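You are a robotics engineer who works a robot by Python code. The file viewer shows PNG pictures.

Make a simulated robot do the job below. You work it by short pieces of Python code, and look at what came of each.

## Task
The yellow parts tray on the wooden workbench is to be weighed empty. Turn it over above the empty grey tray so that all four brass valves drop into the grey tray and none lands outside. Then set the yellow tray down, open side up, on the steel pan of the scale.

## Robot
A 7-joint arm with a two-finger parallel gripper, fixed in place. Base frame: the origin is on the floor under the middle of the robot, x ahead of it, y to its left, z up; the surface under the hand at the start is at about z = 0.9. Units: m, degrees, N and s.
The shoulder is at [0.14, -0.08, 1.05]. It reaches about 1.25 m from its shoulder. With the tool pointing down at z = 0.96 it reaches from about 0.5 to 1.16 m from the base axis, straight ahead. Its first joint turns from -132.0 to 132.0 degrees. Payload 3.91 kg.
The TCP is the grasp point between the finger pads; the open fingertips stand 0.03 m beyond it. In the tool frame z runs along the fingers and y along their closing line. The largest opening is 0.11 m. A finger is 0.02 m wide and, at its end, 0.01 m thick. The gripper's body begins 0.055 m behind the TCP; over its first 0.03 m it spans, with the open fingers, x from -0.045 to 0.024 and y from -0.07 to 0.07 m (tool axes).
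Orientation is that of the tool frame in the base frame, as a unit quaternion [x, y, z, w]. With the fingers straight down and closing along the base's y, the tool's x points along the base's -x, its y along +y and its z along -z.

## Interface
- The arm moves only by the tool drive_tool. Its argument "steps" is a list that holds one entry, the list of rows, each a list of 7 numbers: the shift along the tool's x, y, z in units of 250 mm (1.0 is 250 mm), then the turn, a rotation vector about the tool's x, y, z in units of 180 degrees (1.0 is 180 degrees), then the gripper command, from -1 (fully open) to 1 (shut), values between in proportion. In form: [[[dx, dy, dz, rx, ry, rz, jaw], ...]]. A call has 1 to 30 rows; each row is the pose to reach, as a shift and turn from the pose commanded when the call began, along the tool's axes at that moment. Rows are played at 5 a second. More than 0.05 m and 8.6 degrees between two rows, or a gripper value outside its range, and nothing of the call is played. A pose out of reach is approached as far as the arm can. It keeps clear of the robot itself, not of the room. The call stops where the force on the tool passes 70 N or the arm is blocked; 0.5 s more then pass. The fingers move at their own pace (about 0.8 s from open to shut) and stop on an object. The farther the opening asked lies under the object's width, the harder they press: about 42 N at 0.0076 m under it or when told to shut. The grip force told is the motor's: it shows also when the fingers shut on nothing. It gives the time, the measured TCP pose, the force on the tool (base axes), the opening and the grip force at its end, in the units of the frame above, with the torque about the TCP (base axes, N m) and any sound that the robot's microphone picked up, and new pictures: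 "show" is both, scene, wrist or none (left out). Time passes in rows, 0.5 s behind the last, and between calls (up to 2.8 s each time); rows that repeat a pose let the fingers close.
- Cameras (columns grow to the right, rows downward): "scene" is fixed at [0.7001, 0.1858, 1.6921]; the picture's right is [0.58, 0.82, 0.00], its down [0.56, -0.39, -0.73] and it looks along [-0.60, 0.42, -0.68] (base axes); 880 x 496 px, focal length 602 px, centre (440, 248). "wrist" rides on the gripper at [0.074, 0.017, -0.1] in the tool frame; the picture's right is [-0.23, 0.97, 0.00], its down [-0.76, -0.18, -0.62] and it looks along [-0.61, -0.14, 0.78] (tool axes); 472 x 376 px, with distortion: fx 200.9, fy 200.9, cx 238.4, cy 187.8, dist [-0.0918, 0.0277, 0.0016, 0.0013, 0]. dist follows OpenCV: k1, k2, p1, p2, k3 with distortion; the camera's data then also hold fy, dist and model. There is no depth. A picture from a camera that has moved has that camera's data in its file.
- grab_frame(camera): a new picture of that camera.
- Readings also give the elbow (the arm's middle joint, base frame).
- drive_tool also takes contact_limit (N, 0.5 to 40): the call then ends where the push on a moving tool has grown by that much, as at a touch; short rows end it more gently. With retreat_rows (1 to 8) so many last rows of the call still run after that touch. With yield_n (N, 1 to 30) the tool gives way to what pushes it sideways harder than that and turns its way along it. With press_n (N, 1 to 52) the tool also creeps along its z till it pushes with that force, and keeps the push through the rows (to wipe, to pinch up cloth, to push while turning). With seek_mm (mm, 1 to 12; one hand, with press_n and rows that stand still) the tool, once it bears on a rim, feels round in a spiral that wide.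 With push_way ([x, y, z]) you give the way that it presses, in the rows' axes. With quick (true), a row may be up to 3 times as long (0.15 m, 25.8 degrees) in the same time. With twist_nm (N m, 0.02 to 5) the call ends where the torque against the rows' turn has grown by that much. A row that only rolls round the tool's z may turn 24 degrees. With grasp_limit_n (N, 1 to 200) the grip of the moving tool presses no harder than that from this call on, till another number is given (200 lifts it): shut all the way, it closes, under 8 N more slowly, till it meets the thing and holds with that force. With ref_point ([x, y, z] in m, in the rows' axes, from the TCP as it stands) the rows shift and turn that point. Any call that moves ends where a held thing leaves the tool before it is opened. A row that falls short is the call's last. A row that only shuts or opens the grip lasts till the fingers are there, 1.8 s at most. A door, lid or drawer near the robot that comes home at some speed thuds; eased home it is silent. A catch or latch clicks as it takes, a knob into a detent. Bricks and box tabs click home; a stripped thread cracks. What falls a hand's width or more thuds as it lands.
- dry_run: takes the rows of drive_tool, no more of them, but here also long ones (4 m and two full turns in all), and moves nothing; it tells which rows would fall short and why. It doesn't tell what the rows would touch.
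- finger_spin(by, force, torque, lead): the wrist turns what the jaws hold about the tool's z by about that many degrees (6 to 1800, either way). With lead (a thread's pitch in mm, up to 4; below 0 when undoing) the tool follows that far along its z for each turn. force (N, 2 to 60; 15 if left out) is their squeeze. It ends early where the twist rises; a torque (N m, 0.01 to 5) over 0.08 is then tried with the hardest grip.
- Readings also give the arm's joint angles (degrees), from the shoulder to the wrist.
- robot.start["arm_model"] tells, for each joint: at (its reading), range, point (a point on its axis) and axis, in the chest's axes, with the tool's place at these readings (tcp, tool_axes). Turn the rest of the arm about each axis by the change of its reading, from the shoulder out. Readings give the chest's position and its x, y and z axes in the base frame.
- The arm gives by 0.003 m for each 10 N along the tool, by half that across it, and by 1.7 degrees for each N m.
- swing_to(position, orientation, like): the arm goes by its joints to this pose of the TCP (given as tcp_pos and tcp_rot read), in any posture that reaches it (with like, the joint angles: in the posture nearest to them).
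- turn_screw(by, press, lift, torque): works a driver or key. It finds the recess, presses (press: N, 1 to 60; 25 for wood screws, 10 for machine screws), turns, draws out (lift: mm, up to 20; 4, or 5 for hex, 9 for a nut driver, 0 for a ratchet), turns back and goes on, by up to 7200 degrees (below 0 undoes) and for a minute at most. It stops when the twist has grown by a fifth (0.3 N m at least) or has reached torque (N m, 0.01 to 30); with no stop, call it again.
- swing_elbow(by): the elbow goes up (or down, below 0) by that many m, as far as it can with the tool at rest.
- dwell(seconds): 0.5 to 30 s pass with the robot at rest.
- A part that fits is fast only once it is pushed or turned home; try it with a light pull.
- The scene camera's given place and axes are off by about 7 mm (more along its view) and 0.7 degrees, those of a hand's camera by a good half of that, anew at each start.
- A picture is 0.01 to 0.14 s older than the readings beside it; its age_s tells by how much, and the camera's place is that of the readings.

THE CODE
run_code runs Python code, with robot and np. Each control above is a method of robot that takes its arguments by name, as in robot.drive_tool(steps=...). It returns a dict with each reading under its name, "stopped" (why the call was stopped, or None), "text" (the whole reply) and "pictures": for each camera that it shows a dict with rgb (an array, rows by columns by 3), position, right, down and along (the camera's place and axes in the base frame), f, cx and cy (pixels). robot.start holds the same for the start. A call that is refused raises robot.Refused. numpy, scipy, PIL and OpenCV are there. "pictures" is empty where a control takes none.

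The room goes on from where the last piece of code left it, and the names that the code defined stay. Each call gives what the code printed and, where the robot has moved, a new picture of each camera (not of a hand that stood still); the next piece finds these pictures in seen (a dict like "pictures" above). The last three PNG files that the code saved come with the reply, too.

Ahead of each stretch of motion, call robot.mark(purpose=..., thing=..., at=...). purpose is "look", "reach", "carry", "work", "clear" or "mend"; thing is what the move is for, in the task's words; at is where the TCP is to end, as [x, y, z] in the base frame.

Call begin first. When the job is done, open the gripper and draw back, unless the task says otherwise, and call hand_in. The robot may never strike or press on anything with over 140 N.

Request:
begin()

```text
The code runs in /workdir/runs/start0.
time_s: 0.0
tcp_pos: [0.1724, 0.5602, 1.2875]
tcp_rot: [0.0, 1.0, -0.001, 0.0]
force: [-0.6, 0.7, -0.3]
torque: [-0.01, -0.05, 0.0]
finger_gap: 0.1099
grip_force: 0.0
joint angles: [-87.2, 11.0, -0.1, 93.3, 0.0, 75.7, 87.2]
elbow: [0.1483, 0.0674, 1.573]
chest position: [0.1406, 0.0001, 1.0499]
chest axes: [[1.0, -0.0004, 0.0], [0.0004, 1.0, 0.0], [0.0, 0.0, 1.0]]
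at 0 s; pictures: scene, wrist
```

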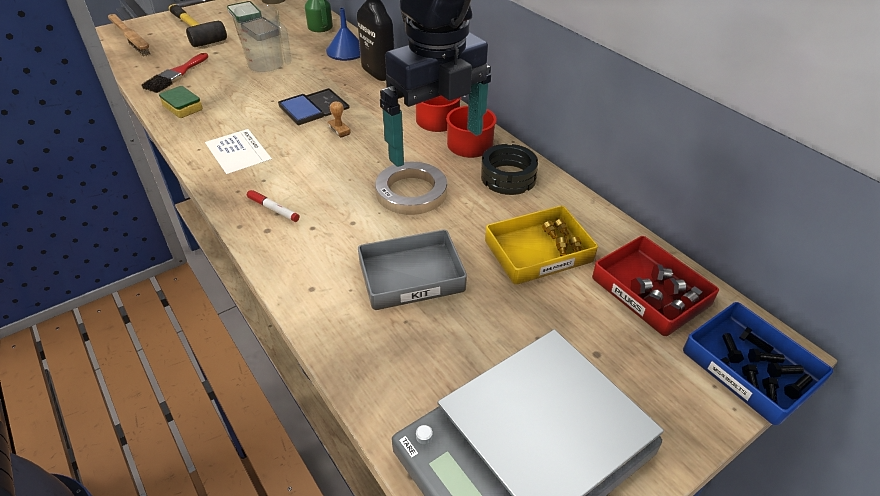

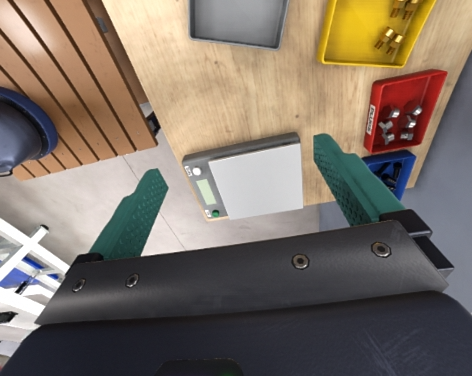

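```python
import json
from PIL import Image
s=robot.start
print(s.keys())
print(s['text'])
print(s['arm_model'])
for k,p in s['pictures'].items():
    print(k,{a:b for a,b in p.items() if a!='rgb'})
sc=s['pictures']['scene']; wr=s['pictures']['wrist']
Image.fromarray(sc['rgb']).crop((330,170,650,340)).resize((1600,850),Image.LANCZOS).save('a.png')
Image.fromarray(wr['rgb']).resize((1416,1128),Image.LANCZOS).save('b.png')
Image.fromarray(sc['rgb']).resize((1760,992),Image.LANCZOS).save('c.png')
```

```text
dict_keys(['stopped', 'text', 'time_s', 'tcp_pos', 'tcp_rot', 'force', 'torque', 'finger_gap', 'grip_force', 'joint angles', 'elbow', 'chest position', 'chest axes', 'pictures', 'arm_model'])
time_s: 0.0
tcp_pos: [0.1724, 0.5602, 1.2875]
tcp_rot: [0.0, 1.0, -0.001, 0.0]
force: [-0.6, 0.7, -0.3]
torque: [-0.01, -0.05, 0.0]
finger_gap: 0.1099
grip_force: 0.0
joint angles: [-87.2, 11.0, -0.1, 93.3, 0.0, 75.7, 87.2]
elbow: [0.1483, 0.0674, 1.573]
chest position: [0.1406, 0.0001, 1.0499]
chest axes: [[1.0, -0.0004, 0.0], [0.0004, 1.0, 0.0], [0.0, 0.0, 1.0]]
{'at': [-87.21, 10.99, -0.07, 93.35, 0.02, 75.65, 87.16], 'range': [[-129.0, 129.0], [-84.0, 118.0], [-147.0, 147.0], [2.0, 147.0], [-164.0, 164.0], [-115.0, 115.0], [-172.0, 172.0]], 'point': [[0.0, -0.08, -0.1698], [0.0, -0.08, 0.0002], [0.0015, -0.0491, 0.1595], [0.0072, 0.0666, 0.5226], [0.0154, 0.2322, 0.5262], [0.0319, 0.5607, 0.4421], [0.0319, 0.5607, 0.3721]], 'axis': [[0.0, 0.0, -1.0], [-0.9988, 0.0486, 0.0], [0.0093, 0.1904, 0.9817], [-0.9988, 0.0499, -0.0003], [0.0484, 0.9676, -0.2476], [-0.9988, 0.0499, 0.0], [0.0, 0.0001, -1.0]], 'slides': [False, False, False, False, False, False, False], 'tcp': [0.0319, 0.5607, 0.2371], 'tool_axes': [[-1.0, 0.0004, 0.0], [0.0004, 1.0, 0.0001], [0.0, 0.0001, -1.0]]}
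scene {'position': array([0.7001, 0.1858, 1.6921]), 'right': array([0.5779, 0.8161, 0.    ]), 'down': array([ 0.5574, -0.3947, -0.7304]), 'along': array([-0.5961,  0.4221, -0.683 ]), 'f': 602.2, 'cx': 440.0, 'cy': 248.0, 'age_s': 0.103}
wrist {'position': array([0.0987, 0.578 , 1.3884]), 'right': array([2.280e-01, 9.737e-01, 4.000e-04]), 'down': array([ 0.7616, -0.1786,  0.6231]), 'along': array([ 0.6067, -0.1418, -0.7822]), 'f': 200.9, 'cx': 238.4, 'cy': 187.8, 'fy': 200.9, 'dist': array([-0.0918,  0.0277,  0.0016,  0.0013,  0.    ]), 'model': 'radial', 'age_s': 0.091}
at 0 s; pictures: a.png, b.png, c.png
```

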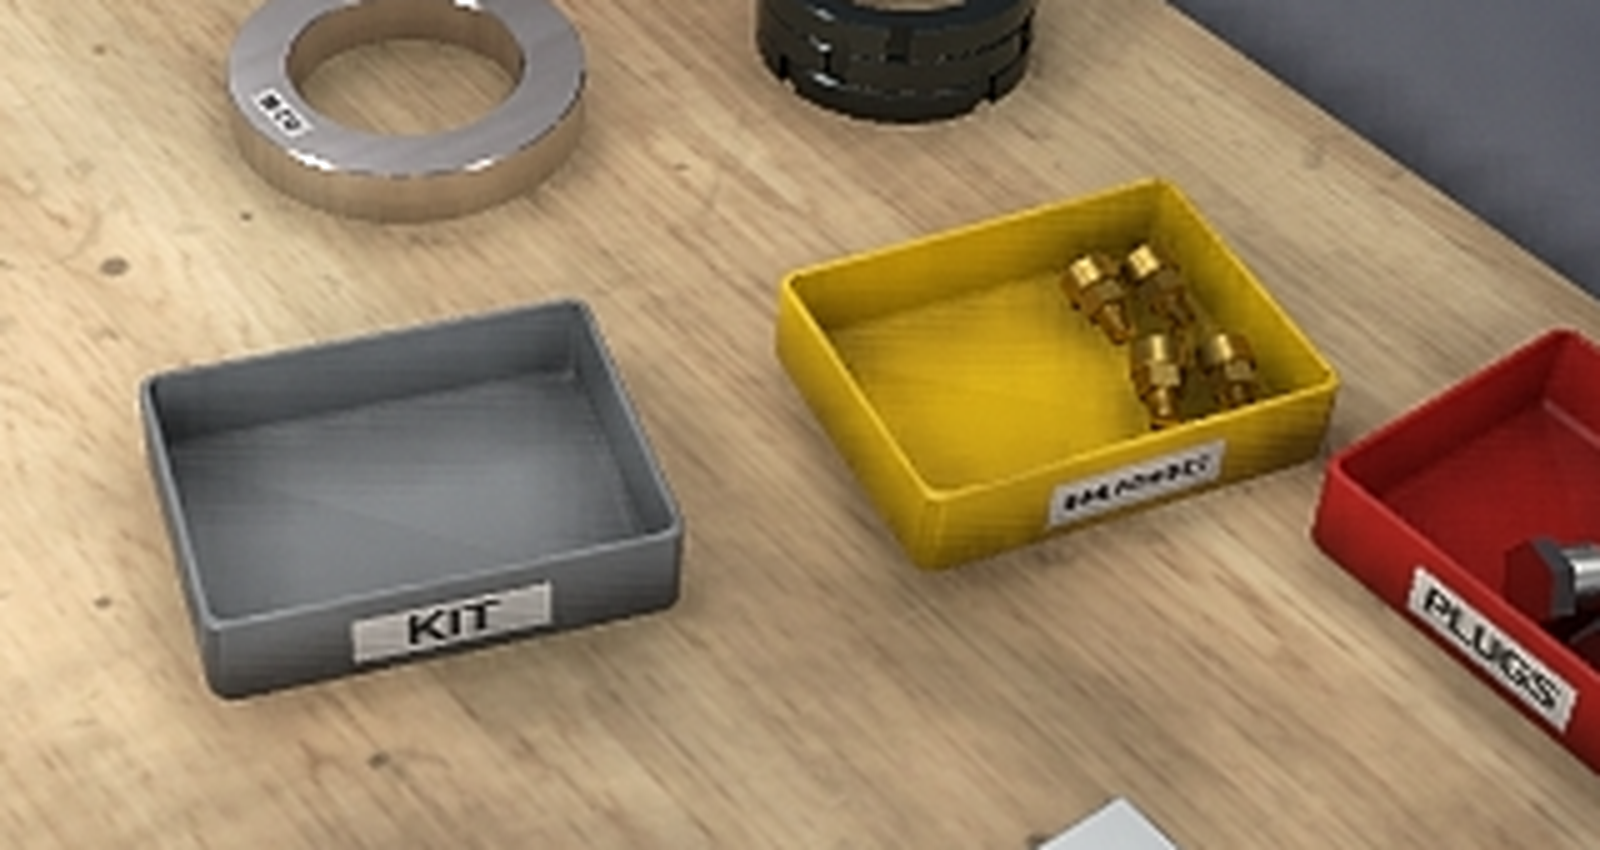

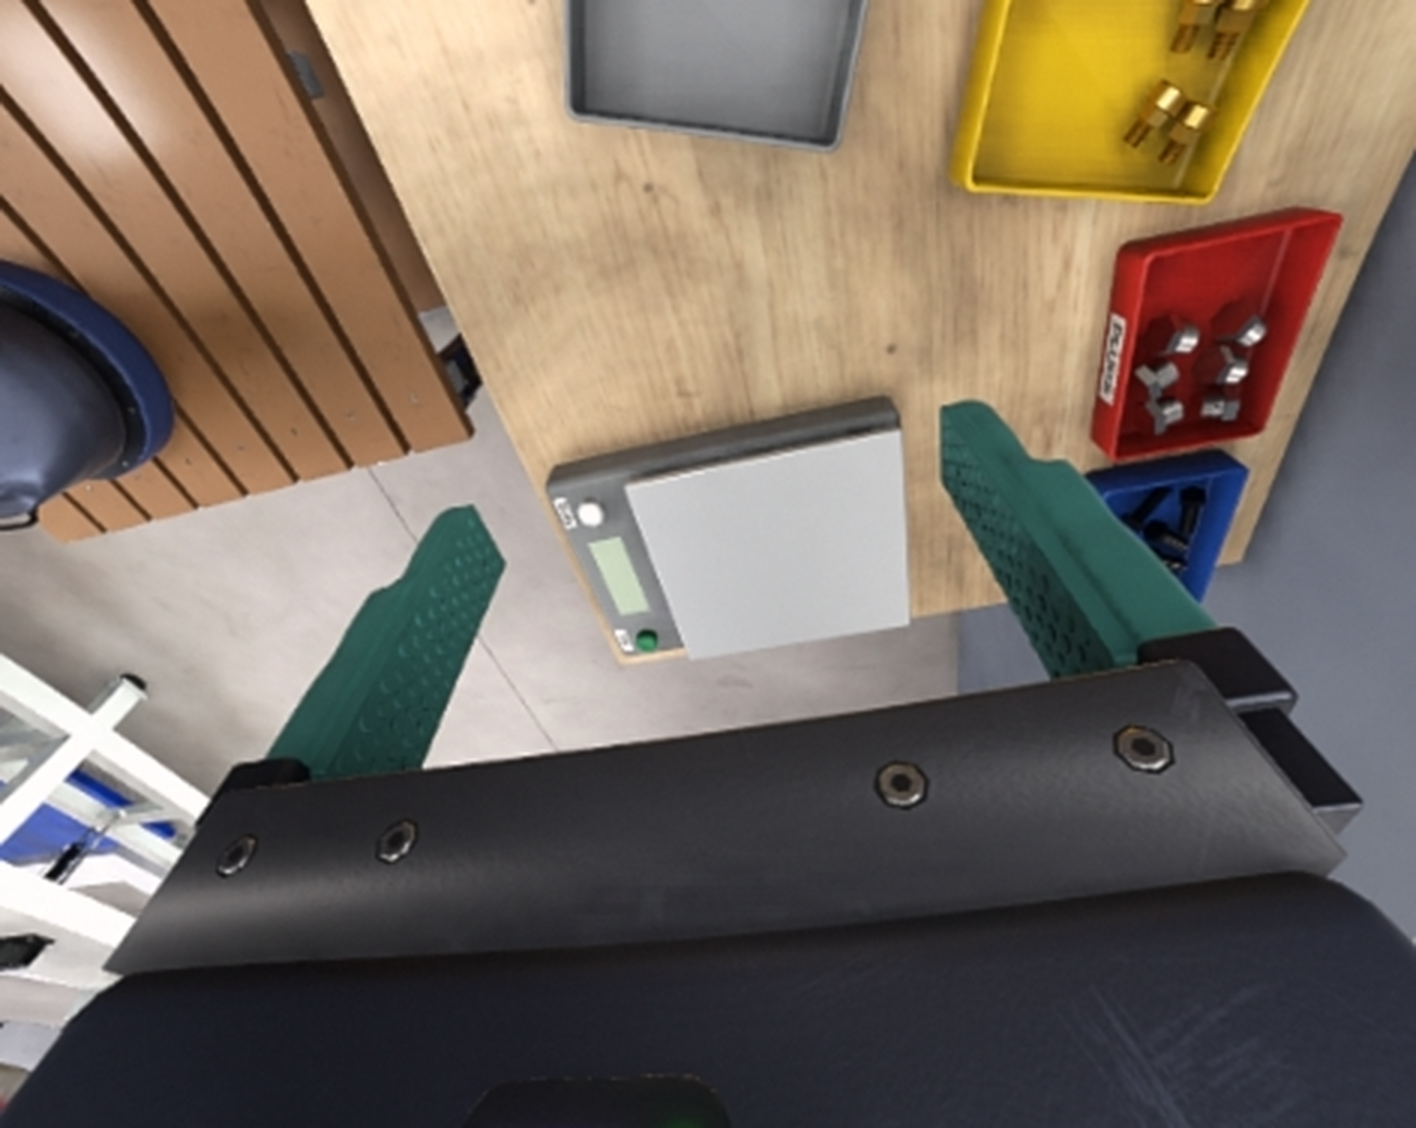

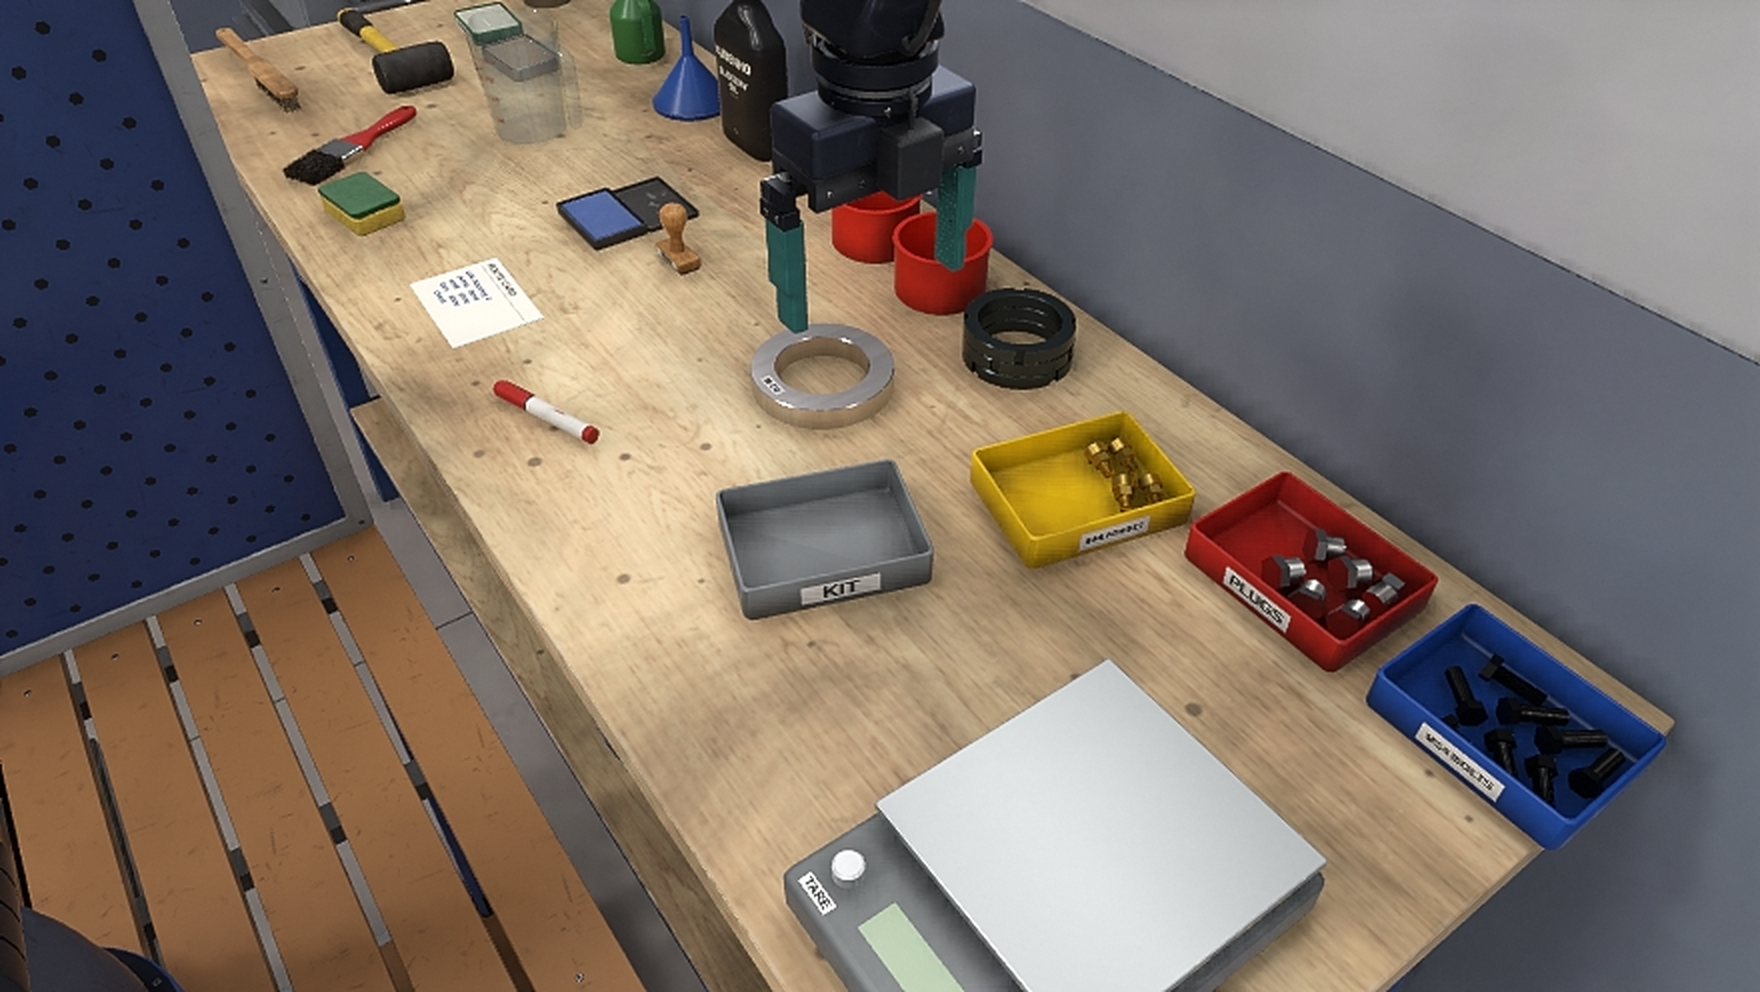

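```python
import cv2
from scipy.spatial.transform import Rotation as Rot
np.set_printoptions(precision=4,suppress=True,linewidth=150)
def ray(c,u,v):
    if 'dist' in c:
        K=np.array([[c['f'],0,c['cx']],[0,c['fy'],c['cy']],[0,0,1]])
        x,y=cv2.undistortPointsIter(np.array([[[u,v]]],float),K,np.array(c['dist']),None,None,(3,100,1e-9))[0,0]
    else:
        x=(u-c['cx'])/c['f'];y=(v-c['cy'])/c['f']
    d=c['along']+x*c['right']+y*c['down']
    return np.array(c['position']),d/np.linalg.norm(d)
def onz(c,u,v,z):
    o,d=ray(c,u,v);return o+d*(z-o[2])/d[2]
def proj(c,P):
    P=np.atleast_2d(P)-c['position']
    X=np.stack([P@c['right'],P@c['down'],P@c['along']],1)
    K=np.array([[c['f'],0,c['cx']],[0,c.get('fy',c['f']),c['cy']],[0,0,1]])
    return cv2.projectPoints(X,np.zeros(3),np.zeros(3),K,np.array(c.get('dist',np.zeros(5)),float))[0][:,0]
def tri(*rs):
    A=np.zeros((3,3));b=np.zeros(3)
    for o,d in rs:
        M=np.eye(3)-np.outer(d,d);A+=M;b+=M@o
    p=np.linalg.solve(A,b)
    return p,[round(float(np.linalg.norm(np.cross(p-o,d))),4) for o,d in rs]
A=lambda x,y:(330+(x+.5)/5-.5,170+(y+.5)/5-.5)
B=lambda x,y:((x+.5)/3-.5,(y+.5)/3-.5)
C=lambda x,y:((x+.5)/2-.5,(y+.5)/2-.5)
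for n,a,b in [('y near left',A(932,500),B(965,185)),('y near right',A(1338,380),B(1212,202)),('g nl',A(212,628),B(570,115)),('g nr',A(682,528),B(836,150)),('pan1',C(877,805),B(627,487)),('pan2',C(1108,660),B(900,430)),('pan3',C(1326,861),B(909,624)),('knot',C(1193,709),B(891,349)),('knot2',C(817,644),B(648,188)),('red',C(1285,473),B(1338,213)),('red',C(1190,527),B(1120,245)),('tare',C(848,864),B(590,514))]:
    print(n,*tri(ray(sc,*a),ray(wr,*b)))
for z in (0.93,0.935,0.94):
    print(z)
    for nm,pts in (('yellow',[(780,275),(1163,176),(1342,380),(930,503)]),('grey',[(138,378),(582,296),(686,530),(210,630)])):
        P=np.array([onz(sc,*A(*p),z) for p in pts]);print(nm,P,np.linalg.norm(P-np.roll(P,-1,0),axis=1),P.mean(0))
```

```text
y near left [0.1723 0.7234 0.948 ] [0.0013, 0.0013]
y near right [0.2132 0.8813 0.9527] [0.0025, 0.0025]
g nl [0.0791 0.4888 0.9458] [0.0022, 0.0022]
g nr [0.1351 0.6433 0.9502] [0.0021, 0.0021]
pan1 [0.3256 0.4501 0.9743] [0.0017, 0.0017]
pan2 [0.3237 0.6659 0.9758] [0.0013, 0.0013]
pan3 [0.531  0.6657 0.976 ] [0.0009, 0.0009]
knot [0.3306 0.7232 0.8594] [0.0393, 0.0393]
knot2 [0.1333 0.5212 0.9082] [0.0003, 0.0003]
red [0.24   0.9716 0.9475] [0.0014, 0.0014]
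red [0.2361 0.8428 0.9405] [0.0073, 0.0073]
tare [0.3475 0.4101 0.9678] [0.0008, 0.0008]
0.93
yellow [[0.0319 0.767  0.93  ]
 [0.0731 0.9303 0.93  ]
 [0.1995 0.9005 0.93  ]
 [0.1601 0.7333 0.93  ]] [0.1684 0.1299 0.1718 0.1326] [0.1162 0.8328 0.93  ]
grey [[-0.0604  0.5354  0.93  ]
 [-0.0024  0.6973  0.93  ]
 [ 0.1206  0.6542  0.93  ]
 [ 0.0646  0.4926  0.93  ]] [0.172  0.1303 0.171  0.1321] [0.0306 0.5949 0.93  ]
0.935
yellow [[0.0362 0.7632 0.935 ]
 [0.0772 0.9254 0.935 ]
 [0.2028 0.8958 0.935 ]
 [0.1637 0.7297 0.935 ]] [0.1673 0.129  0.1707 0.1318] [0.12   0.8285 0.935 ]
grey [[-0.0554  0.5331  0.935 ]
 [ 0.0022  0.694   0.935 ]
 [ 0.1244  0.6511  0.935 ]
 [ 0.0688  0.4906  0.935 ]] [0.1709 0.1295 0.1699 0.1312] [0.035  0.5922 0.935 ]
0.94
yellow [[0.0406 0.7594 0.94  ]
 [0.0813 0.9205 0.94  ]
 [0.2061 0.8911 0.94  ]
 [0.1672 0.7261 0.94  ]] [0.1662 0.1282 0.1695 0.1309] [0.1238 0.8243 0.94  ]
grey [[-0.0504  0.5308  0.94  ]
 [ 0.0068  0.6906  0.94  ]
 [ 0.1282  0.648   0.94  ]
 [ 0.0729  0.4886  0.94  ]] [0.1698 0.1286 0.1687 0.1304] [0.0394 0.5895 0.94  ]
at 0 s; pictures: none, as the robot has not moved
```

```python
from scipy.optimize import least_squares
am=s['arm_model'];chest=np.array(s['chest position']);CA=np.array(s['chest axes']).T
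q0=np.array(am['at']);rng=np.array(am['range'])
def fk(q):
    R=np.eye(3);t=np.zeros(3);pts=[]
    for i in range(7):
        p=np.array(am['point'][i]);a=np.array(am['axis'][i]);a/=np.linalg.norm(a)
        pts.append(CA@(R@p+t)+chest)
        Ri=Rot.from_rotvec(a*np.radians(q[i]-q0[i])).as_matrix()
        t=R@(p-Ri@p)+t;R=R@Ri
    return CA@(R@np.array(am['tcp'])+t)+chest, CA@R@np.array(am['tool_axes']).T, np.array(pts)
def ik(p,R,qi):
    def f(q):
        a,b,_=fk(q)
        return np.r_[(a-p)*1000,Rot.from_matrix(b.T@R).as_rotvec()*300,(q-qi)*0.02]
    r=least_squares(f,np.clip(qi,rng[:,0]+.01,rng[:,1]-.01),bounds=(rng[:,0],rng[:,1]))
    return r.x,np.linalg.norm(r.fun[:6])
zr=0.946
Yc=np.array([onz(sc,*A(*p),zr) for p in [(780,275),(1163,176),(1342,380),(930,503)]])
Gc=np.array([onz(sc,*A(*p),zr) for p in [(138,378),(582,296),(686,530),(210,630)]])
print(Yc,Gc,Gc.mean(0))
# heights of the trays from their upright corner edges
for top,bot in (((932,500),(928,572)),((212,628),(222,700))):
    P=onz(sc,*A(*top),zr);o,d=ray(sc,*A(*bot));print('bottom',tri((P,np.array([0,0,1.])),(o,d)))
for p in [(1085,265),(1125,340),(1140,255),(1185,325),(1152,340),(1165,425),(1215,340),(1245,405)]:print('valve',onz(sc,*A(*p),0.92))
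for n,p,z in [('ring',(822,360),.93),('nut',(1020,315),.95),('stamp',(678,258),.91),('marker',(545,412),.915),('edge',(620,745),.906),('edge',(350,350),.906),('scale corner',(788,872),.955)]:print(n,onz(sc,*C(*p),z))
print('tips',proj(sc,np.array([[.1724,.5602-.06,1.2575],[.1724,.5602+.06,1.2575]]))*2+.5)
def Rz(a):return Rot.from_euler('z',a,degrees=True).as_matrix()
def Rx(a):return Rot.from_euler('x',a,degrees=True).as_matrix()
def tool_in_tray(phi):
    c,s_=np.cos(np.radians(phi)),np.sin(np.radians(phi))
    z=np.array([0,s_,-c]);x=np.array([0,-c,-s_]);return np.c_[x,np.cross(z,x),z]
phi=40
Rt=Rz(-13.7);pg=Yc.mean(0)+Rt@np.array([.062,-.025,0])
q,e=ik(pg,Rt@tool_in_tray(phi),q0*np.array([1,1,1,1,1,1,0]));print(pg,q,e,fk(q)[2][[3,5]])
q[6]=100
for th in (0,30,60,90,110,120,130,140,150,160,170):
    R=Rz(-109.7)@Rx(-th);lip=Gc.mean(0)+Rz(-109.7)@np.array([0,-.02,0])+[0,0,.01+.04*max(0,np.cos(np.radians(th)))+max(0,th-125)*.004]
    p=lip+R@np.array([.062,-.107,0]);q,e=ik(p,R@tool_in_tray(phi),q);print(th,p,q.round(0),round(e,1),fk(q)[2][3],fk(q)[2][5])
Image.fromarray(sc['rgb']).crop((360,0,520,180)).resize((960,1080),Image.LANCZOS).save('a.png')
```

```text
[[0.0459 0.7548 0.946 ]
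 [0.0863 0.9146 0.946 ]
 [0.21   0.8855 0.946 ]
 [0.1715 0.7218 0.946 ]] [[-0.0444  0.528   0.946 ]
 [ 0.0124  0.6866  0.946 ]
 [ 0.1327  0.6443  0.946 ]
 [ 0.0779  0.4862  0.946 ]] [0.0447 0.5863 0.946 ]
bottom (array([0.1713, 0.7239, 0.9098]), [0.0008, 0.0008])
bottom (array([0.0777, 0.4874, 0.9094]), [0.0003, 0.0003])
valve [0.0877 0.8762 0.92  ]
valve [0.1291 0.8587 0.92  ]
valve [0.0957 0.8981 0.92  ]
valve [0.1361 0.8834 0.92  ]
valve [0.1351 0.8671 0.92  ]
valve [0.1723 0.8382 0.92  ]
valve [0.149  0.8868 0.92  ]
valve [0.1817 0.8702 0.92  ]
ring [-0.1726  0.7282  0.93  ]
nut [-0.0941  0.932   0.95  ]
stamp [-0.4674  0.7132  0.91  ]
marker [-0.2793  0.4594  0.915 ]
edge [0.1286 0.3406 0.906 ]
edge [-0.5151  0.3322  0.906 ]
scale corner [0.3224 0.3771 0.955 ]
tips [[802.1989 333.3427]
 [955.599  271.964 ]]
[0.1827 0.7802 0.946 ] [-101.3386   39.2107  -16.5027  100.5135    6.7167    2.5233    9.1515] 0.01040546126525676 [[0.0794 0.2902 1.4422]
 [0.1515 0.6522 1.1031]]
0 [-0.0958  0.5707  0.996 ] [-129.   40.  -17.   92.  -18.   79.  141.] 0.0 [-0.0886  0.2237  1.4371] [-0.2199  0.6152  1.153 ]
30 [-0.0823  0.5659  1.0441] [-120.   27.  -12.  101.   -3.   59.  131.] 0.0 [0.0047 0.1705 1.5119] [-0.1158  0.5779  1.246 ]
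60 [-0.0454  0.5527  1.0687] [-104.   18.   -3.  112.   27.   43.  101.] 0.0 [0.092  0.1256 1.55  ] [0.0206 0.5291 1.2613]
90 [0.0049 0.5347 1.063 ] [-89.  18.   0. 122.  73.  49.  53.] 0.0 [0.1452 0.1291 1.5509] [0.1528 0.4817 1.1948]
110 [0.0394 0.5223 1.0565] [-80.  23.   1. 127.  89.  67.  33.] 0.0 [0.1815 0.1656 1.5323] [0.2208 0.4574 1.1267]
120 [0.0553 0.5166 1.0487] [-77.  27.   3. 128.  93.  76.  26.] 0.0 [0.2042 0.1941 1.5141] [0.2454 0.4486 1.0843]
130 [0.0697 0.5115 1.058 ] [-73.  29.   4. 128.  95.  86.  22.] 0.0 [0.2248 0.2105 1.5007] [0.2627 0.4424 1.058 ]
140 [0.0821 0.507  1.0848] [-70.  30.   6. 128.  98.  94.  21.] 0.0 [0.2399 0.2135 1.4956] [0.2722 0.439  1.0492]
150 [0.0922 0.5034 1.1095] [-68.  31.   9. 128. 100. 103.  21.] 0.0 [0.2531 0.2184 1.4892] [0.2735 0.4385 1.0394]
160 [0.0996 0.5008 1.1326] [-66.  33.  12. 128. 104. 110.  20.] 0.0 [0.264  0.2244 1.4821] [0.2667 0.4409 1.0301]
170 [0.1041 0.4991 1.1546] [-61.  35.  20. 128. 106. 115.  19.] 0.0 [0.2952 0.2258 1.4709] [0.252  0.4462 1.0228]
at 0 s; pictures: a.png
```

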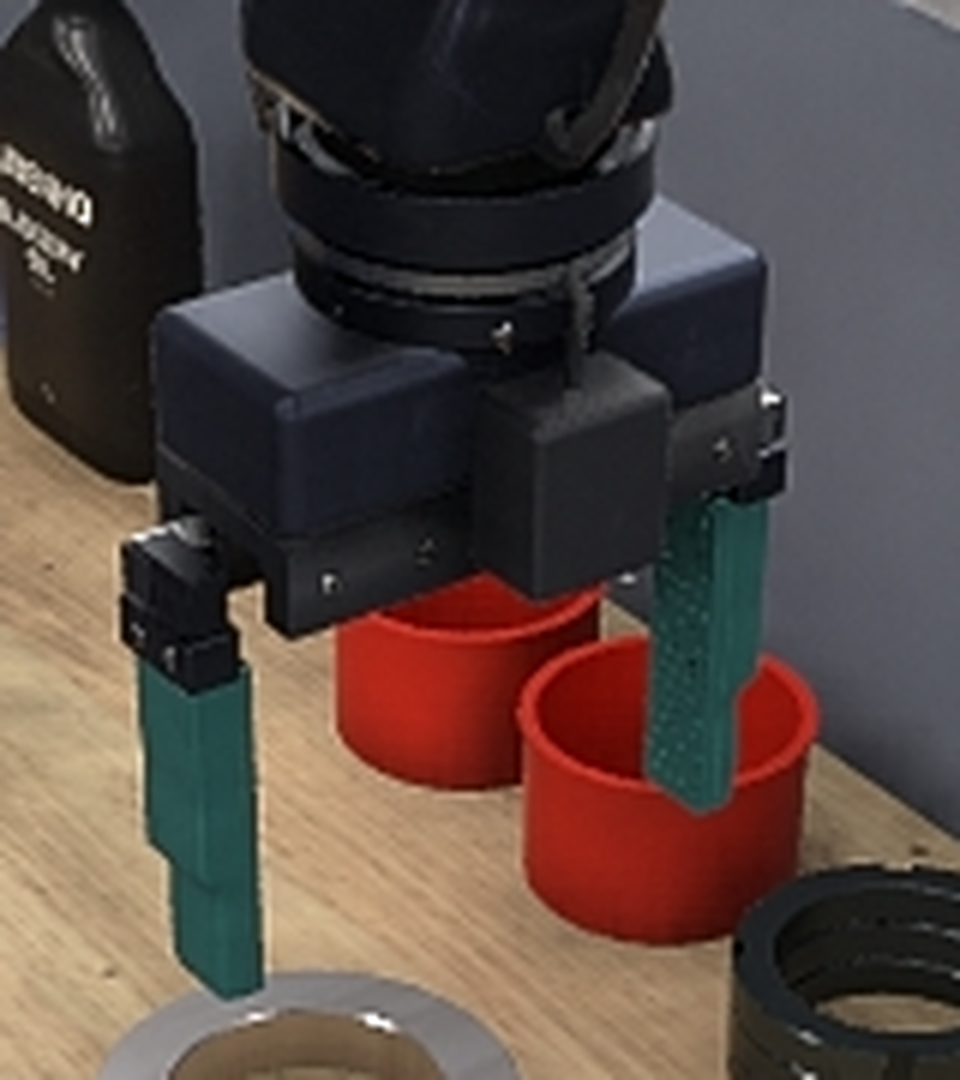

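```python
from scipy.spatial.transform import Slerp
cmd={'p':np.array(s['tcp_pos']),'R':Rot.from_quat(s['tcp_rot']).as_matrix(),'g':0.11}
def rows_of(path):
    return [[*(cmd['R'].T@(p-cmd['p'])/.25).tolist(),*(Rot.from_matrix(cmd['R'].T@R).as_rotvec()/np.pi).tolist(),float(np.clip(1-2*g/.11,-1,1))] for p,R,g in path]
def go(path,**k):
    r=robot.drive_tool(steps=[rows_of(path)],**k)
    print(r['text'])
    cmd['g']=path[-1][2]
    pm=np.array(r['tcp_pos']);Rm=Rot.from_quat(r['tcp_rot']).as_matrix()
    print('err',pm-path[-1][0],np.degrees(Rot.from_matrix(Rm@path[-1][1].T).as_rotvec()))
    if r['stopped']: cmd['p'],cmd['R']=pm,Rm
    else: cmd['p'],cmd['R']=path[-1][0].copy(),path[-1][1].copy()
    return r
def ease(n):
    t=np.arange(1,n+1)/n;return t*t*(3-2*t)
def line(p,R,g,n,via=None):
    sl=Slerp([0,1],Rot.from_matrix([cmd['R'],R]));a=cmd['p'];m=(a+p)/2 if via is None else np.array(via)
    return [((1-u)**2*a+2*u*(1-u)*m+u*u*p,sl(u).as_matrix(),cmd['g']+(g-cmd['g'])*u) for u in ease(n)]
phi=35
Rg=Rt@tool_in_tray(phi)
pg=Yc.mean(0)+Rt@np.array([.062,-.022,-.002])
pre=pg-0.08*Rg[:,2]
path=line(pre,Rg,0.04,16)
print(robot.dry_run(steps=[rows_of(path+[(pg,Rg,.04)])])['text'])
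```

```text
every row is in reach
at 0 s; pictures: scene, wrist
```

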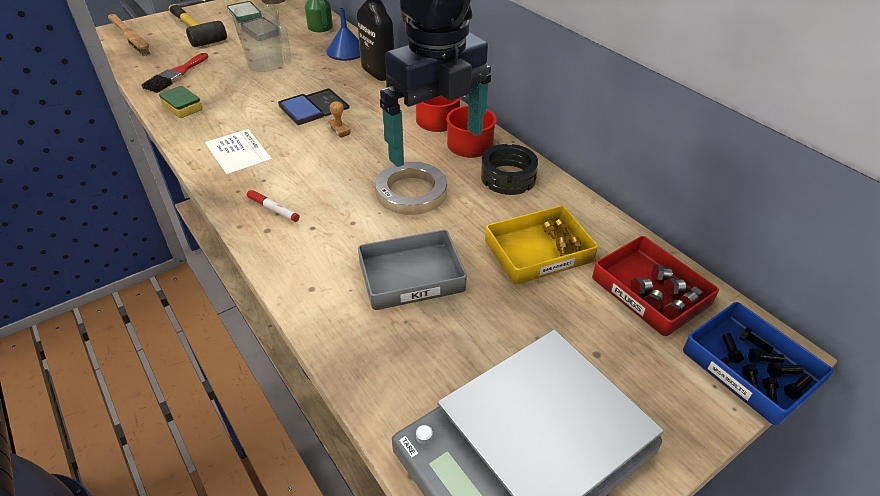

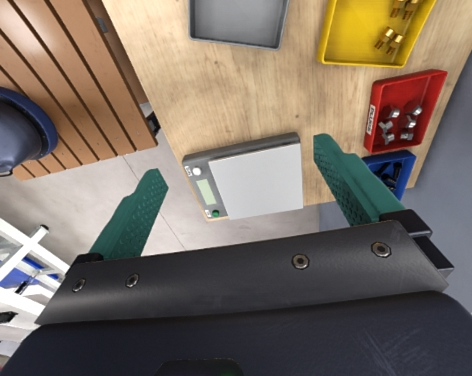

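```python
robot.mark(purpose="reach",thing="yellow parts tray",at=pg.tolist())
r1=go(path,show='both')
w1=r1['pictures']['wrist'];s1=r1['pictures']['scene']
def show(c,fn,pts=(),k=3,box=None):
    im=c['rgb'];x0,y0=0,0
    if box: x0,y0,x1,y1=box;im=im[y0:y1,x0:x1]
    im=cv2.resize(im,None,fx=k,fy=k,interpolation=cv2.INTER_CUBIC)
    if len(pts):
        for u,v in proj(c,np.array(pts)):
            if abs(u)<5000 and abs(v)<5000: cv2.circle(im,(int((u-x0+.5)*k),int((v-y0+.5)*k)),4,(255,0,255),1)
    Image.fromarray(im).save(fn)
show(w1,'a.png',np.r_[Yc,Gc,[pg]]);show(s1,'b.png',k=3,box=(250,60,700,400))
```

```text
time_s: 3.9
tcp_pos: [0.1713, 0.7392, 1.0102]
tcp_rot: [-0.589, 0.75, 0.186, 0.237]
force: [-1.1, -0.4, 0.1]
torque: [-0.02, 0.02, 0.0]
finger_gap: 0.0398
grip_force: 0.1
joint angles: [-88.2, 30.8, 1.9, 103.2, -36.8, 14.4, 46.6]
elbow: [0.1477, 0.2342, 1.4935]
joints allow a turn about the tool's z of: [210.0, -240.0]
chest position: [0.1406, 0.0001, 1.0499]
chest axes: [[1.0, -0.0004, 0.0], [0.0004, 1.0, 0.0], [0.0, 0.0, 1.0]]
err [-0.0013  0.0007  0.0007] [ 0.0603 -0.0257 -0.0159]
at 4 s; pictures: scene, wrist, a.png, b.png
```

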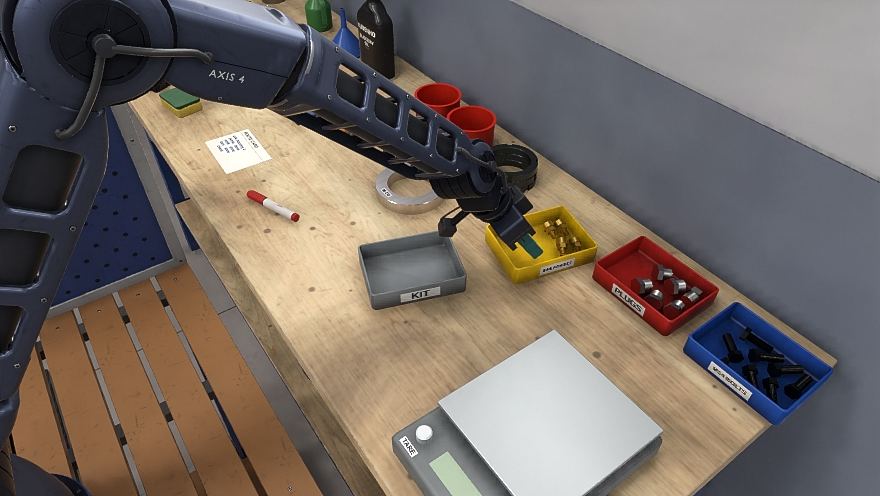

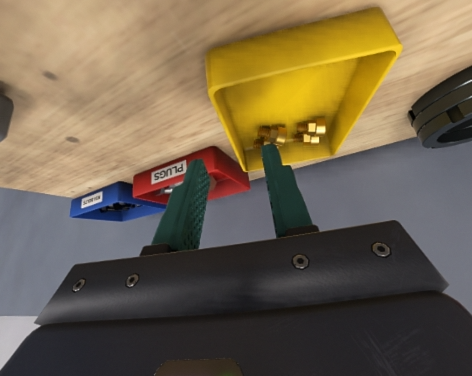

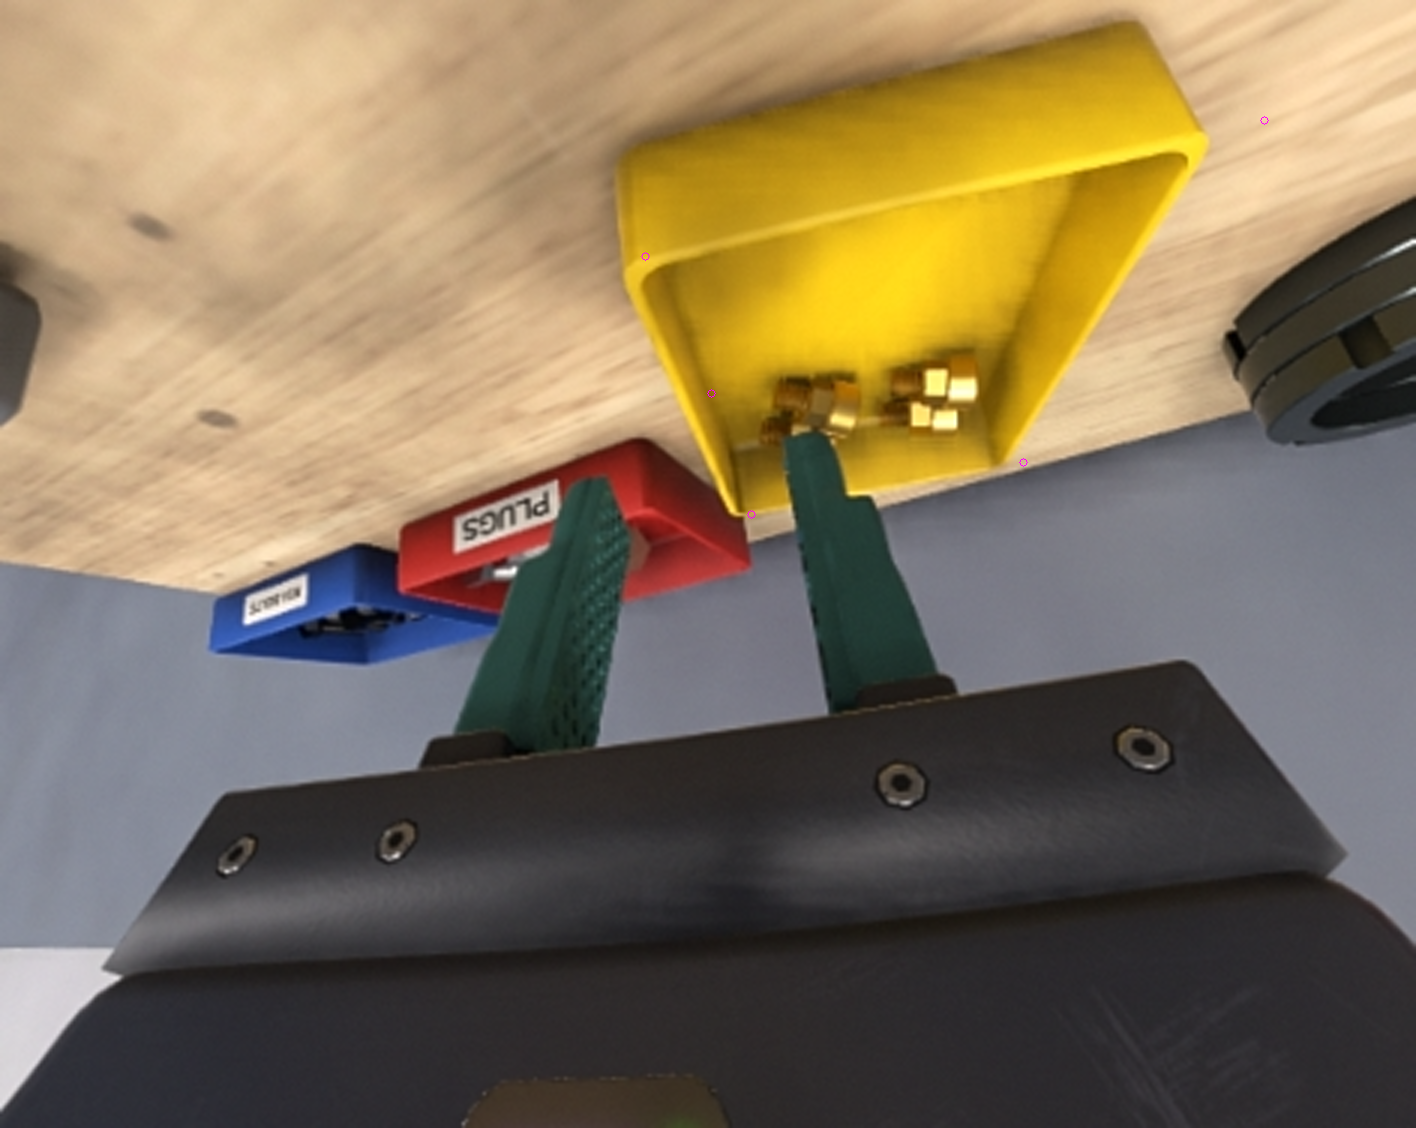

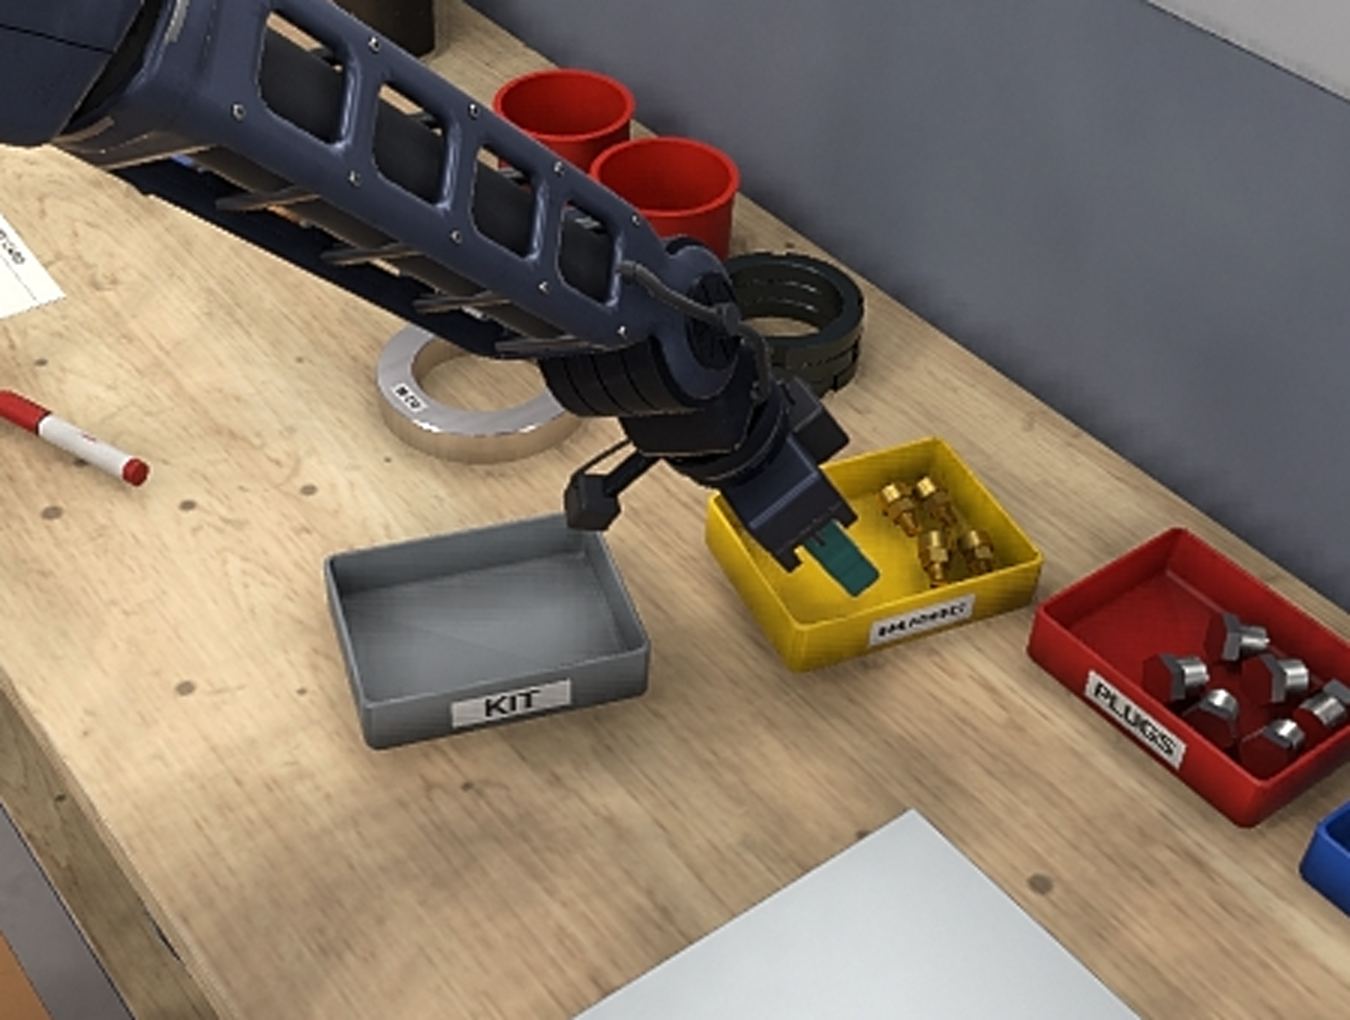

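```python
def adj(c,d):
    M=np.c_[c['right'],c['down'],c['along']];M2=M@Rot.from_rotvec(d[3:]).as_matrix()
    o=dict(c);o['position']=c['position']+M@d[:3];o['right'],o['down'],o['along']=M2.T;return o
def pose(r):return np.array(r['tcp_pos']),Rot.from_quat(r['tcp_rot']).as_matrix()
D=lambda x,y:(250+(x+.5)/3-.5,60+(y+.5)/3-.5)
def unpack(x):
    return dict(ds=x[:6],dw=x[6:12],Y=x[12:15],G=x[15:18],W=x[18],L=x[19],H=x[20],zt=x[21],kn=x[22:28].reshape(3,2),pan=x[28:34].reshape(3,2),zp=x[34])
def corner(m,k,sx,sy,top=1):
    c=m[k];return np.r_[c[:2],m['zt']+top*m['H']]+Rz(c[2])@np.array([sx*m['W']/2,sy*m['L']/2,0])
def res(x):
    m=unpack(x);S=adj(sc,m['ds']);W0=adj(wr,m['dw']);W1=adj(w1,m['dw']);e=[]
    def pt(c,P,uv,sg=1):e.extend((proj(c,P)[0]-uv)/sg)
    def ln(c,k,a,b,uvs,top=1):
        P,Q=corner(m,k,*a,top),corner(m,k,*b,top);n=np.cross(P-c['position'],Q-c['position']);n/=np.linalg.norm(n)
        for uv in uvs:e.append(n@ray(c,*uv)[1]*c['f']/.7)
    ln(S,'Y',(-1,-1),(-1,1),[A(795,269),A(1150,177)]);ln(S,'Y',(-1,1),(1,1),[A(1170,182),A(1335,372)])
    ln(S,'Y',(1,-1),(1,1),[A(945,501),A(1330,390)]);ln(S,'Y',(-1,-1),(1,-1),[A(782,287),A(918,492)]);ln(S,'Y',(1,-1),(1,1),[A(940,569),A(1315,451)],0)
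    ln(S,'G',(-1,-1),(-1,1),[A(155,375),A(570,297)]);ln(S,'G',(-1,1),(1,1),[A(588,305),A(683,515)])
    ln(S,'G',(1,-1),(1,1),[A(225,629),A(672,538)]);ln(S,'G',(-1,-1),(1,-1),[A(141,392),A(202,615)]);ln(S,'G',(1,-1),(1,1),[A(235,699),A(670,607)],0)
    ln(W1,'Y',(-1,-1),(1,-1),[B(660,252),B(1170,138)]);ln(W1,'Y',(-1,-1),(1,-1),[B(645,146),B(1110,21)],0)
    ln(W1,'Y',(1,-1),(1,1),[B(629,295),B(725,505)]);ln(W1,'Y',(-1,-1),(-1,1),[B(1203,160),B(1008,458)]);ln(W1,'Y',(-1,1),(1,1),[B(745,516),B(990,469)])
    ln(W0,'Y',(1,-1),(1,1),[B(980,194),B(1200,204)]);ln(W0,'Y',(-1,1),(1,1),[B(1220,193),B(1308,5)])
    ln(W0,'G',(1,-1),(1,1),[B(582,122),B(825,151)]);ln(W0,'G',(-1,1),(1,1),[B(841,140),B(869,5)]);ln(W0,'G',(-1,-1),(1,-1),[B(566,100),B(566,5)])
    K=np.c_[m['kn'],[m['zt']]*3]
    pt(S,K[0],C(1193,709),.5);pt(W1,K[0],B(217,418),.5);pt(S,K[1],D(862,835),1.5);pt(W0,K[1],B(891,349),.5);pt(W1,K[1],B(149,227),.5);pt(S,K[2],C(817,644),.5);pt(W0,K[2],B(648,188),.5)
    for P,a,b in zip(np.c_[m['pan'],[m['zp']]*3],[C(877,805),C(1108,660),C(1326,861)],[B(627,487),B(900,430),B(909,624)]):pt(S,P,a,.7);pt(W0,P,b,.7)
    p,R=pose(s)
    pt(W0,p+R@[.009,-.055,.03],B(470,507),2);pt(W0,p+R@[.009,.055,.03],B(942,407),2);pt(W0,p+R@[-.009,-.055,.03],B(505,565),2);pt(W0,p+R@[-.009,.055,.03],B(941,478),2)
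    pt(S,p+R@[-.009,-.055,.03],(360+263/6-.4,990/6-.4),1);pt(S,p+R@[-.009,.055,.03],(360+700/6-.4,815/6-.4),1)
    p,R=pose(r1)
    pt(W1,p+R@[.009,-.02,.03],B(605,479),2);pt(W1,p+R@[.009,.02,.03],B(785,438),2)
    e.extend(m['ds']/[.005,.005,.008,.009,.009,.009]);e.extend(m['dw']/[.003,.003,.004,.005,.005,.005])
    return np.array(e)
x0=np.r_[np.zeros(12),.128,.819,-13.7,.045,.586,-19.7,.127,.166,.038,.908,.33,.78,.28,.69,.13,.52,.325,.45,.324,.666,.531,.666,.975]
f=least_squares(res,x0,x_scale='jac');m=unpack(f.x);print(m);print(f.fun.round(1));print(np.sqrt(np.diag(np.linalg.inv(f.jac.T@f.jac))))
allc=[corner(m,k,a,b,t) for k in 'YG' for a in (-1,1) for b in (-1,1) for t in (0,1)]
show(adj(w1,m['dw']),'a.png',allc[:8])
```

```text
{'ds': array([-0.0017,  0.    ,  0.0033, -0.0056,  0.0089, -0.0009]), 'dw': array([ 0.0025, -0.0051,  0.006 , -0.0022,  0.004 , -0.0024]), 'Y': array([  0.1343,   0.8263, -13.6986]), 'G': array([  0.0497,   0.5926, -19.4499]), 'W': np.float64(0.13072663718767252), 'L': np.float64(0.16990467221818553), 'H': np.float64(0.037151326247476774), 'zt': np.float64(0.9007518369737604), 'kn': array([[0.3685, 0.738 ],
       [0.2887, 0.6822],
       [0.1367, 0.5261]]), 'pan': array([[0.328 , 0.4541],
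       [0.3267, 0.6717],
       [0.5353, 0.672 ]]), 'zp': np.float64(0.966343568643847)}
[-0.6  0.1  0.6  0.5 -0.3  0.3 -0.1  1.2 -1.1 -2.4  0.5  0.5  0.1 -0.1 -0.3  0.1  0.   0.3 -0.9 -0.8  0.7  0.  -1.5  0.3  0.7  1.2 -0.7  0.8 -0.9
 -0.3  0.6 -0.1 -0.8  0.   0.8  0.1  0.4 -0.1 -0.1 -0.6 -0.1 -1.6 -0.9  1.1 -0.  -0.5 -0.   0.3  0.  -0.1 -2.1 -0.8  2.1  1.3  0.5 -0.1 -0.8 -0.2
 -0.1  0.   0.1  0.1  0.   0.  -0.  -0.2  0.8 -0.3 -1.4  0.6  0.2 -0.6 -1.1  0.2  0.7  0.  -1.3  0.8  1.1 -0.6 -0.8  0.5 -0.3  0.   0.4 -0.6  1.
 -0.1  0.8 -1.7  1.5 -0.4  0.8 -0.5]
[0.0027 0.0029 0.0042 0.0029 0.0029 0.0033 0.0008 0.0007 0.0011 0.0026 0.0034 0.0026 0.0006 0.0015 0.3067 0.0012 0.0011 0.4086 0.0012 0.001  0.0007
 0.0013 0.0015 0.0015 0.0011 0.0012 0.0012 0.0011 0.0016 0.0014 0.0014 0.0016 0.0021 0.002  0.0019]
at 4 s; pictures: a.png
```

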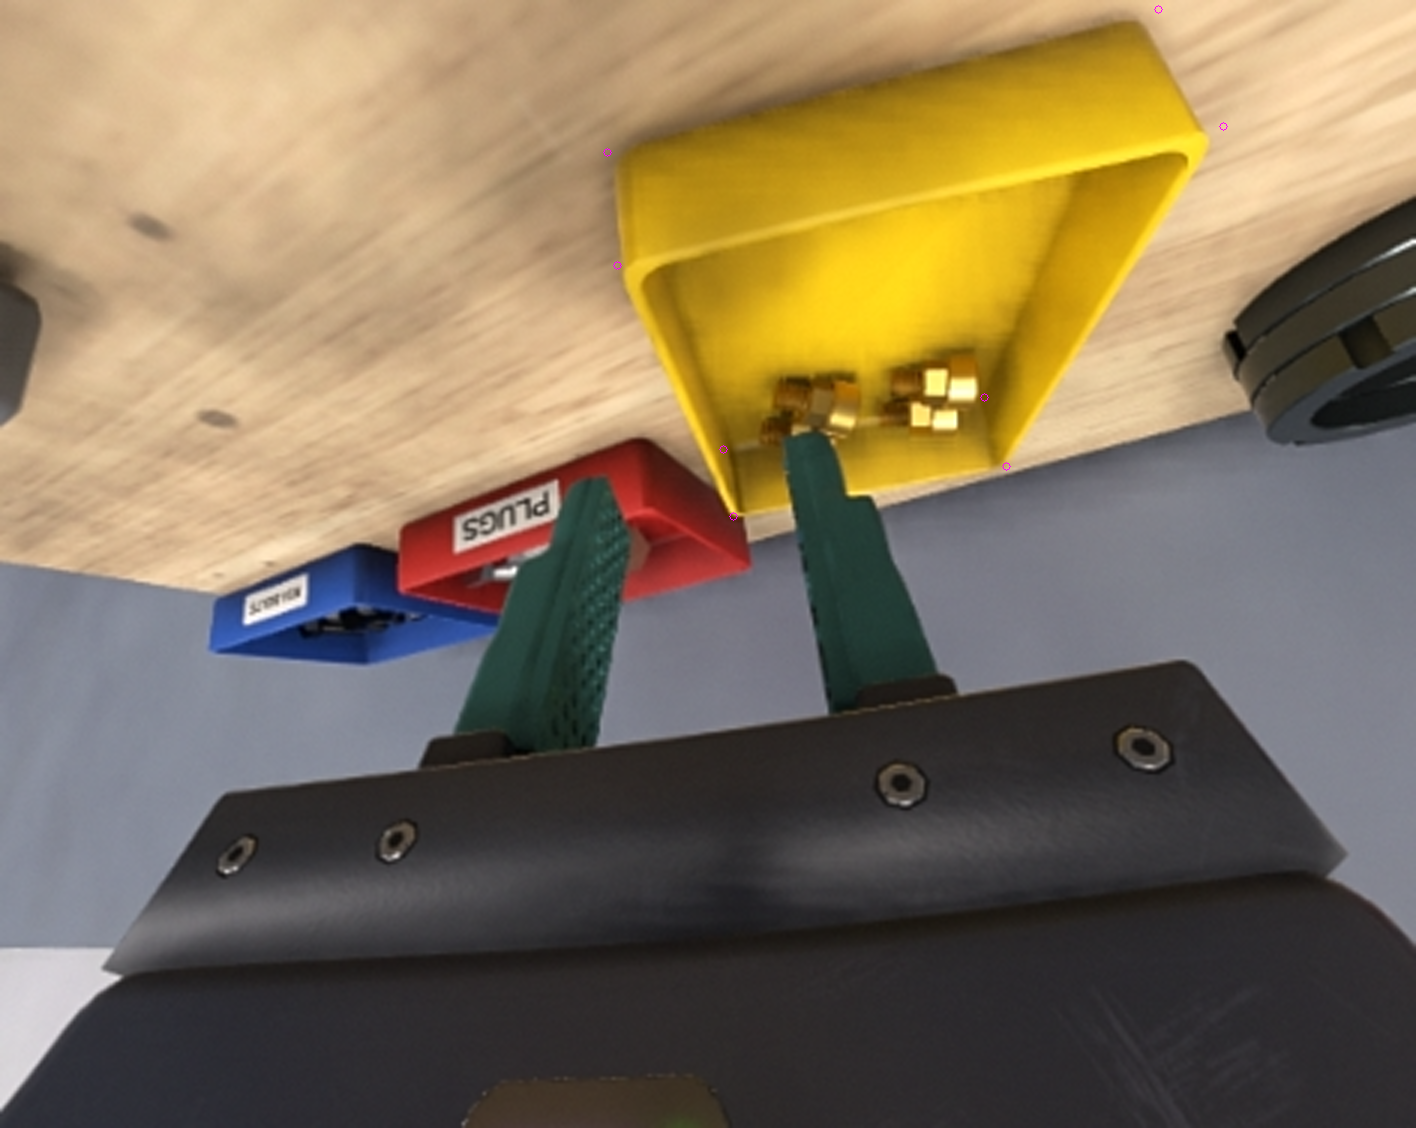

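```python
zt=m['zt'];H=m['H'];zr=zt+H
Rt=Rz(m['Y'][2]);Rg=Rt@tool_in_tray(phi)
gt=np.array([.0638,-.022,.001])   # TCP in tray frame (origin: rim centre)
pg=np.r_[m['Y'][:2],zr]+Rt@gt
robot.mark(purpose="reach",thing="yellow parts tray",at=pg.tolist())
path=line(pg,Rg,0.026,7)+[(pg,Rg,0.026),(pg,Rg,0.0)]
r2=go(path,show='both')
w2=adj(r2['pictures']['wrist'],m['dw']);s2=adj(r2['pictures']['scene'],m['ds'])
show(w2,'a.png',allc[:8]);show(s2,'b.png',allc,k=3,box=(250,60,700,400))
```

```text
time_s: 6.5
tcp_pos: [0.1908, 0.7917, 0.9397]
tcp_rot: [-0.588, 0.752, 0.184, 0.236]
force: [0.5, 0.0, 0.4]
mean force: [0.01, 0.25, 0.04]
torque: [0.08, -0.01, -0.08]
finger_gap: 0.0037
grip_force: 41.8
joint angles: [-88.1, 39.8, 0.3, 96.4, -37.2, 11.8, 46.5]
elbow: [0.1509, 0.301, 1.4383]
joints allow a turn about the tool's z of: [220.0, -240.0]
chest position: [0.1406, 0.0001, 1.0499]
chest axes: [[1.0, -0.0004, 0.0], [0.0004, 1.0, -0.0001], [0.0, 0.0001, 1.0]]
err [-0.0003  0.0019  0.0008] [-0.1945  0.0007 -0.2711]
at 7 s; pictures: scene, wrist, a.png, b.png
```

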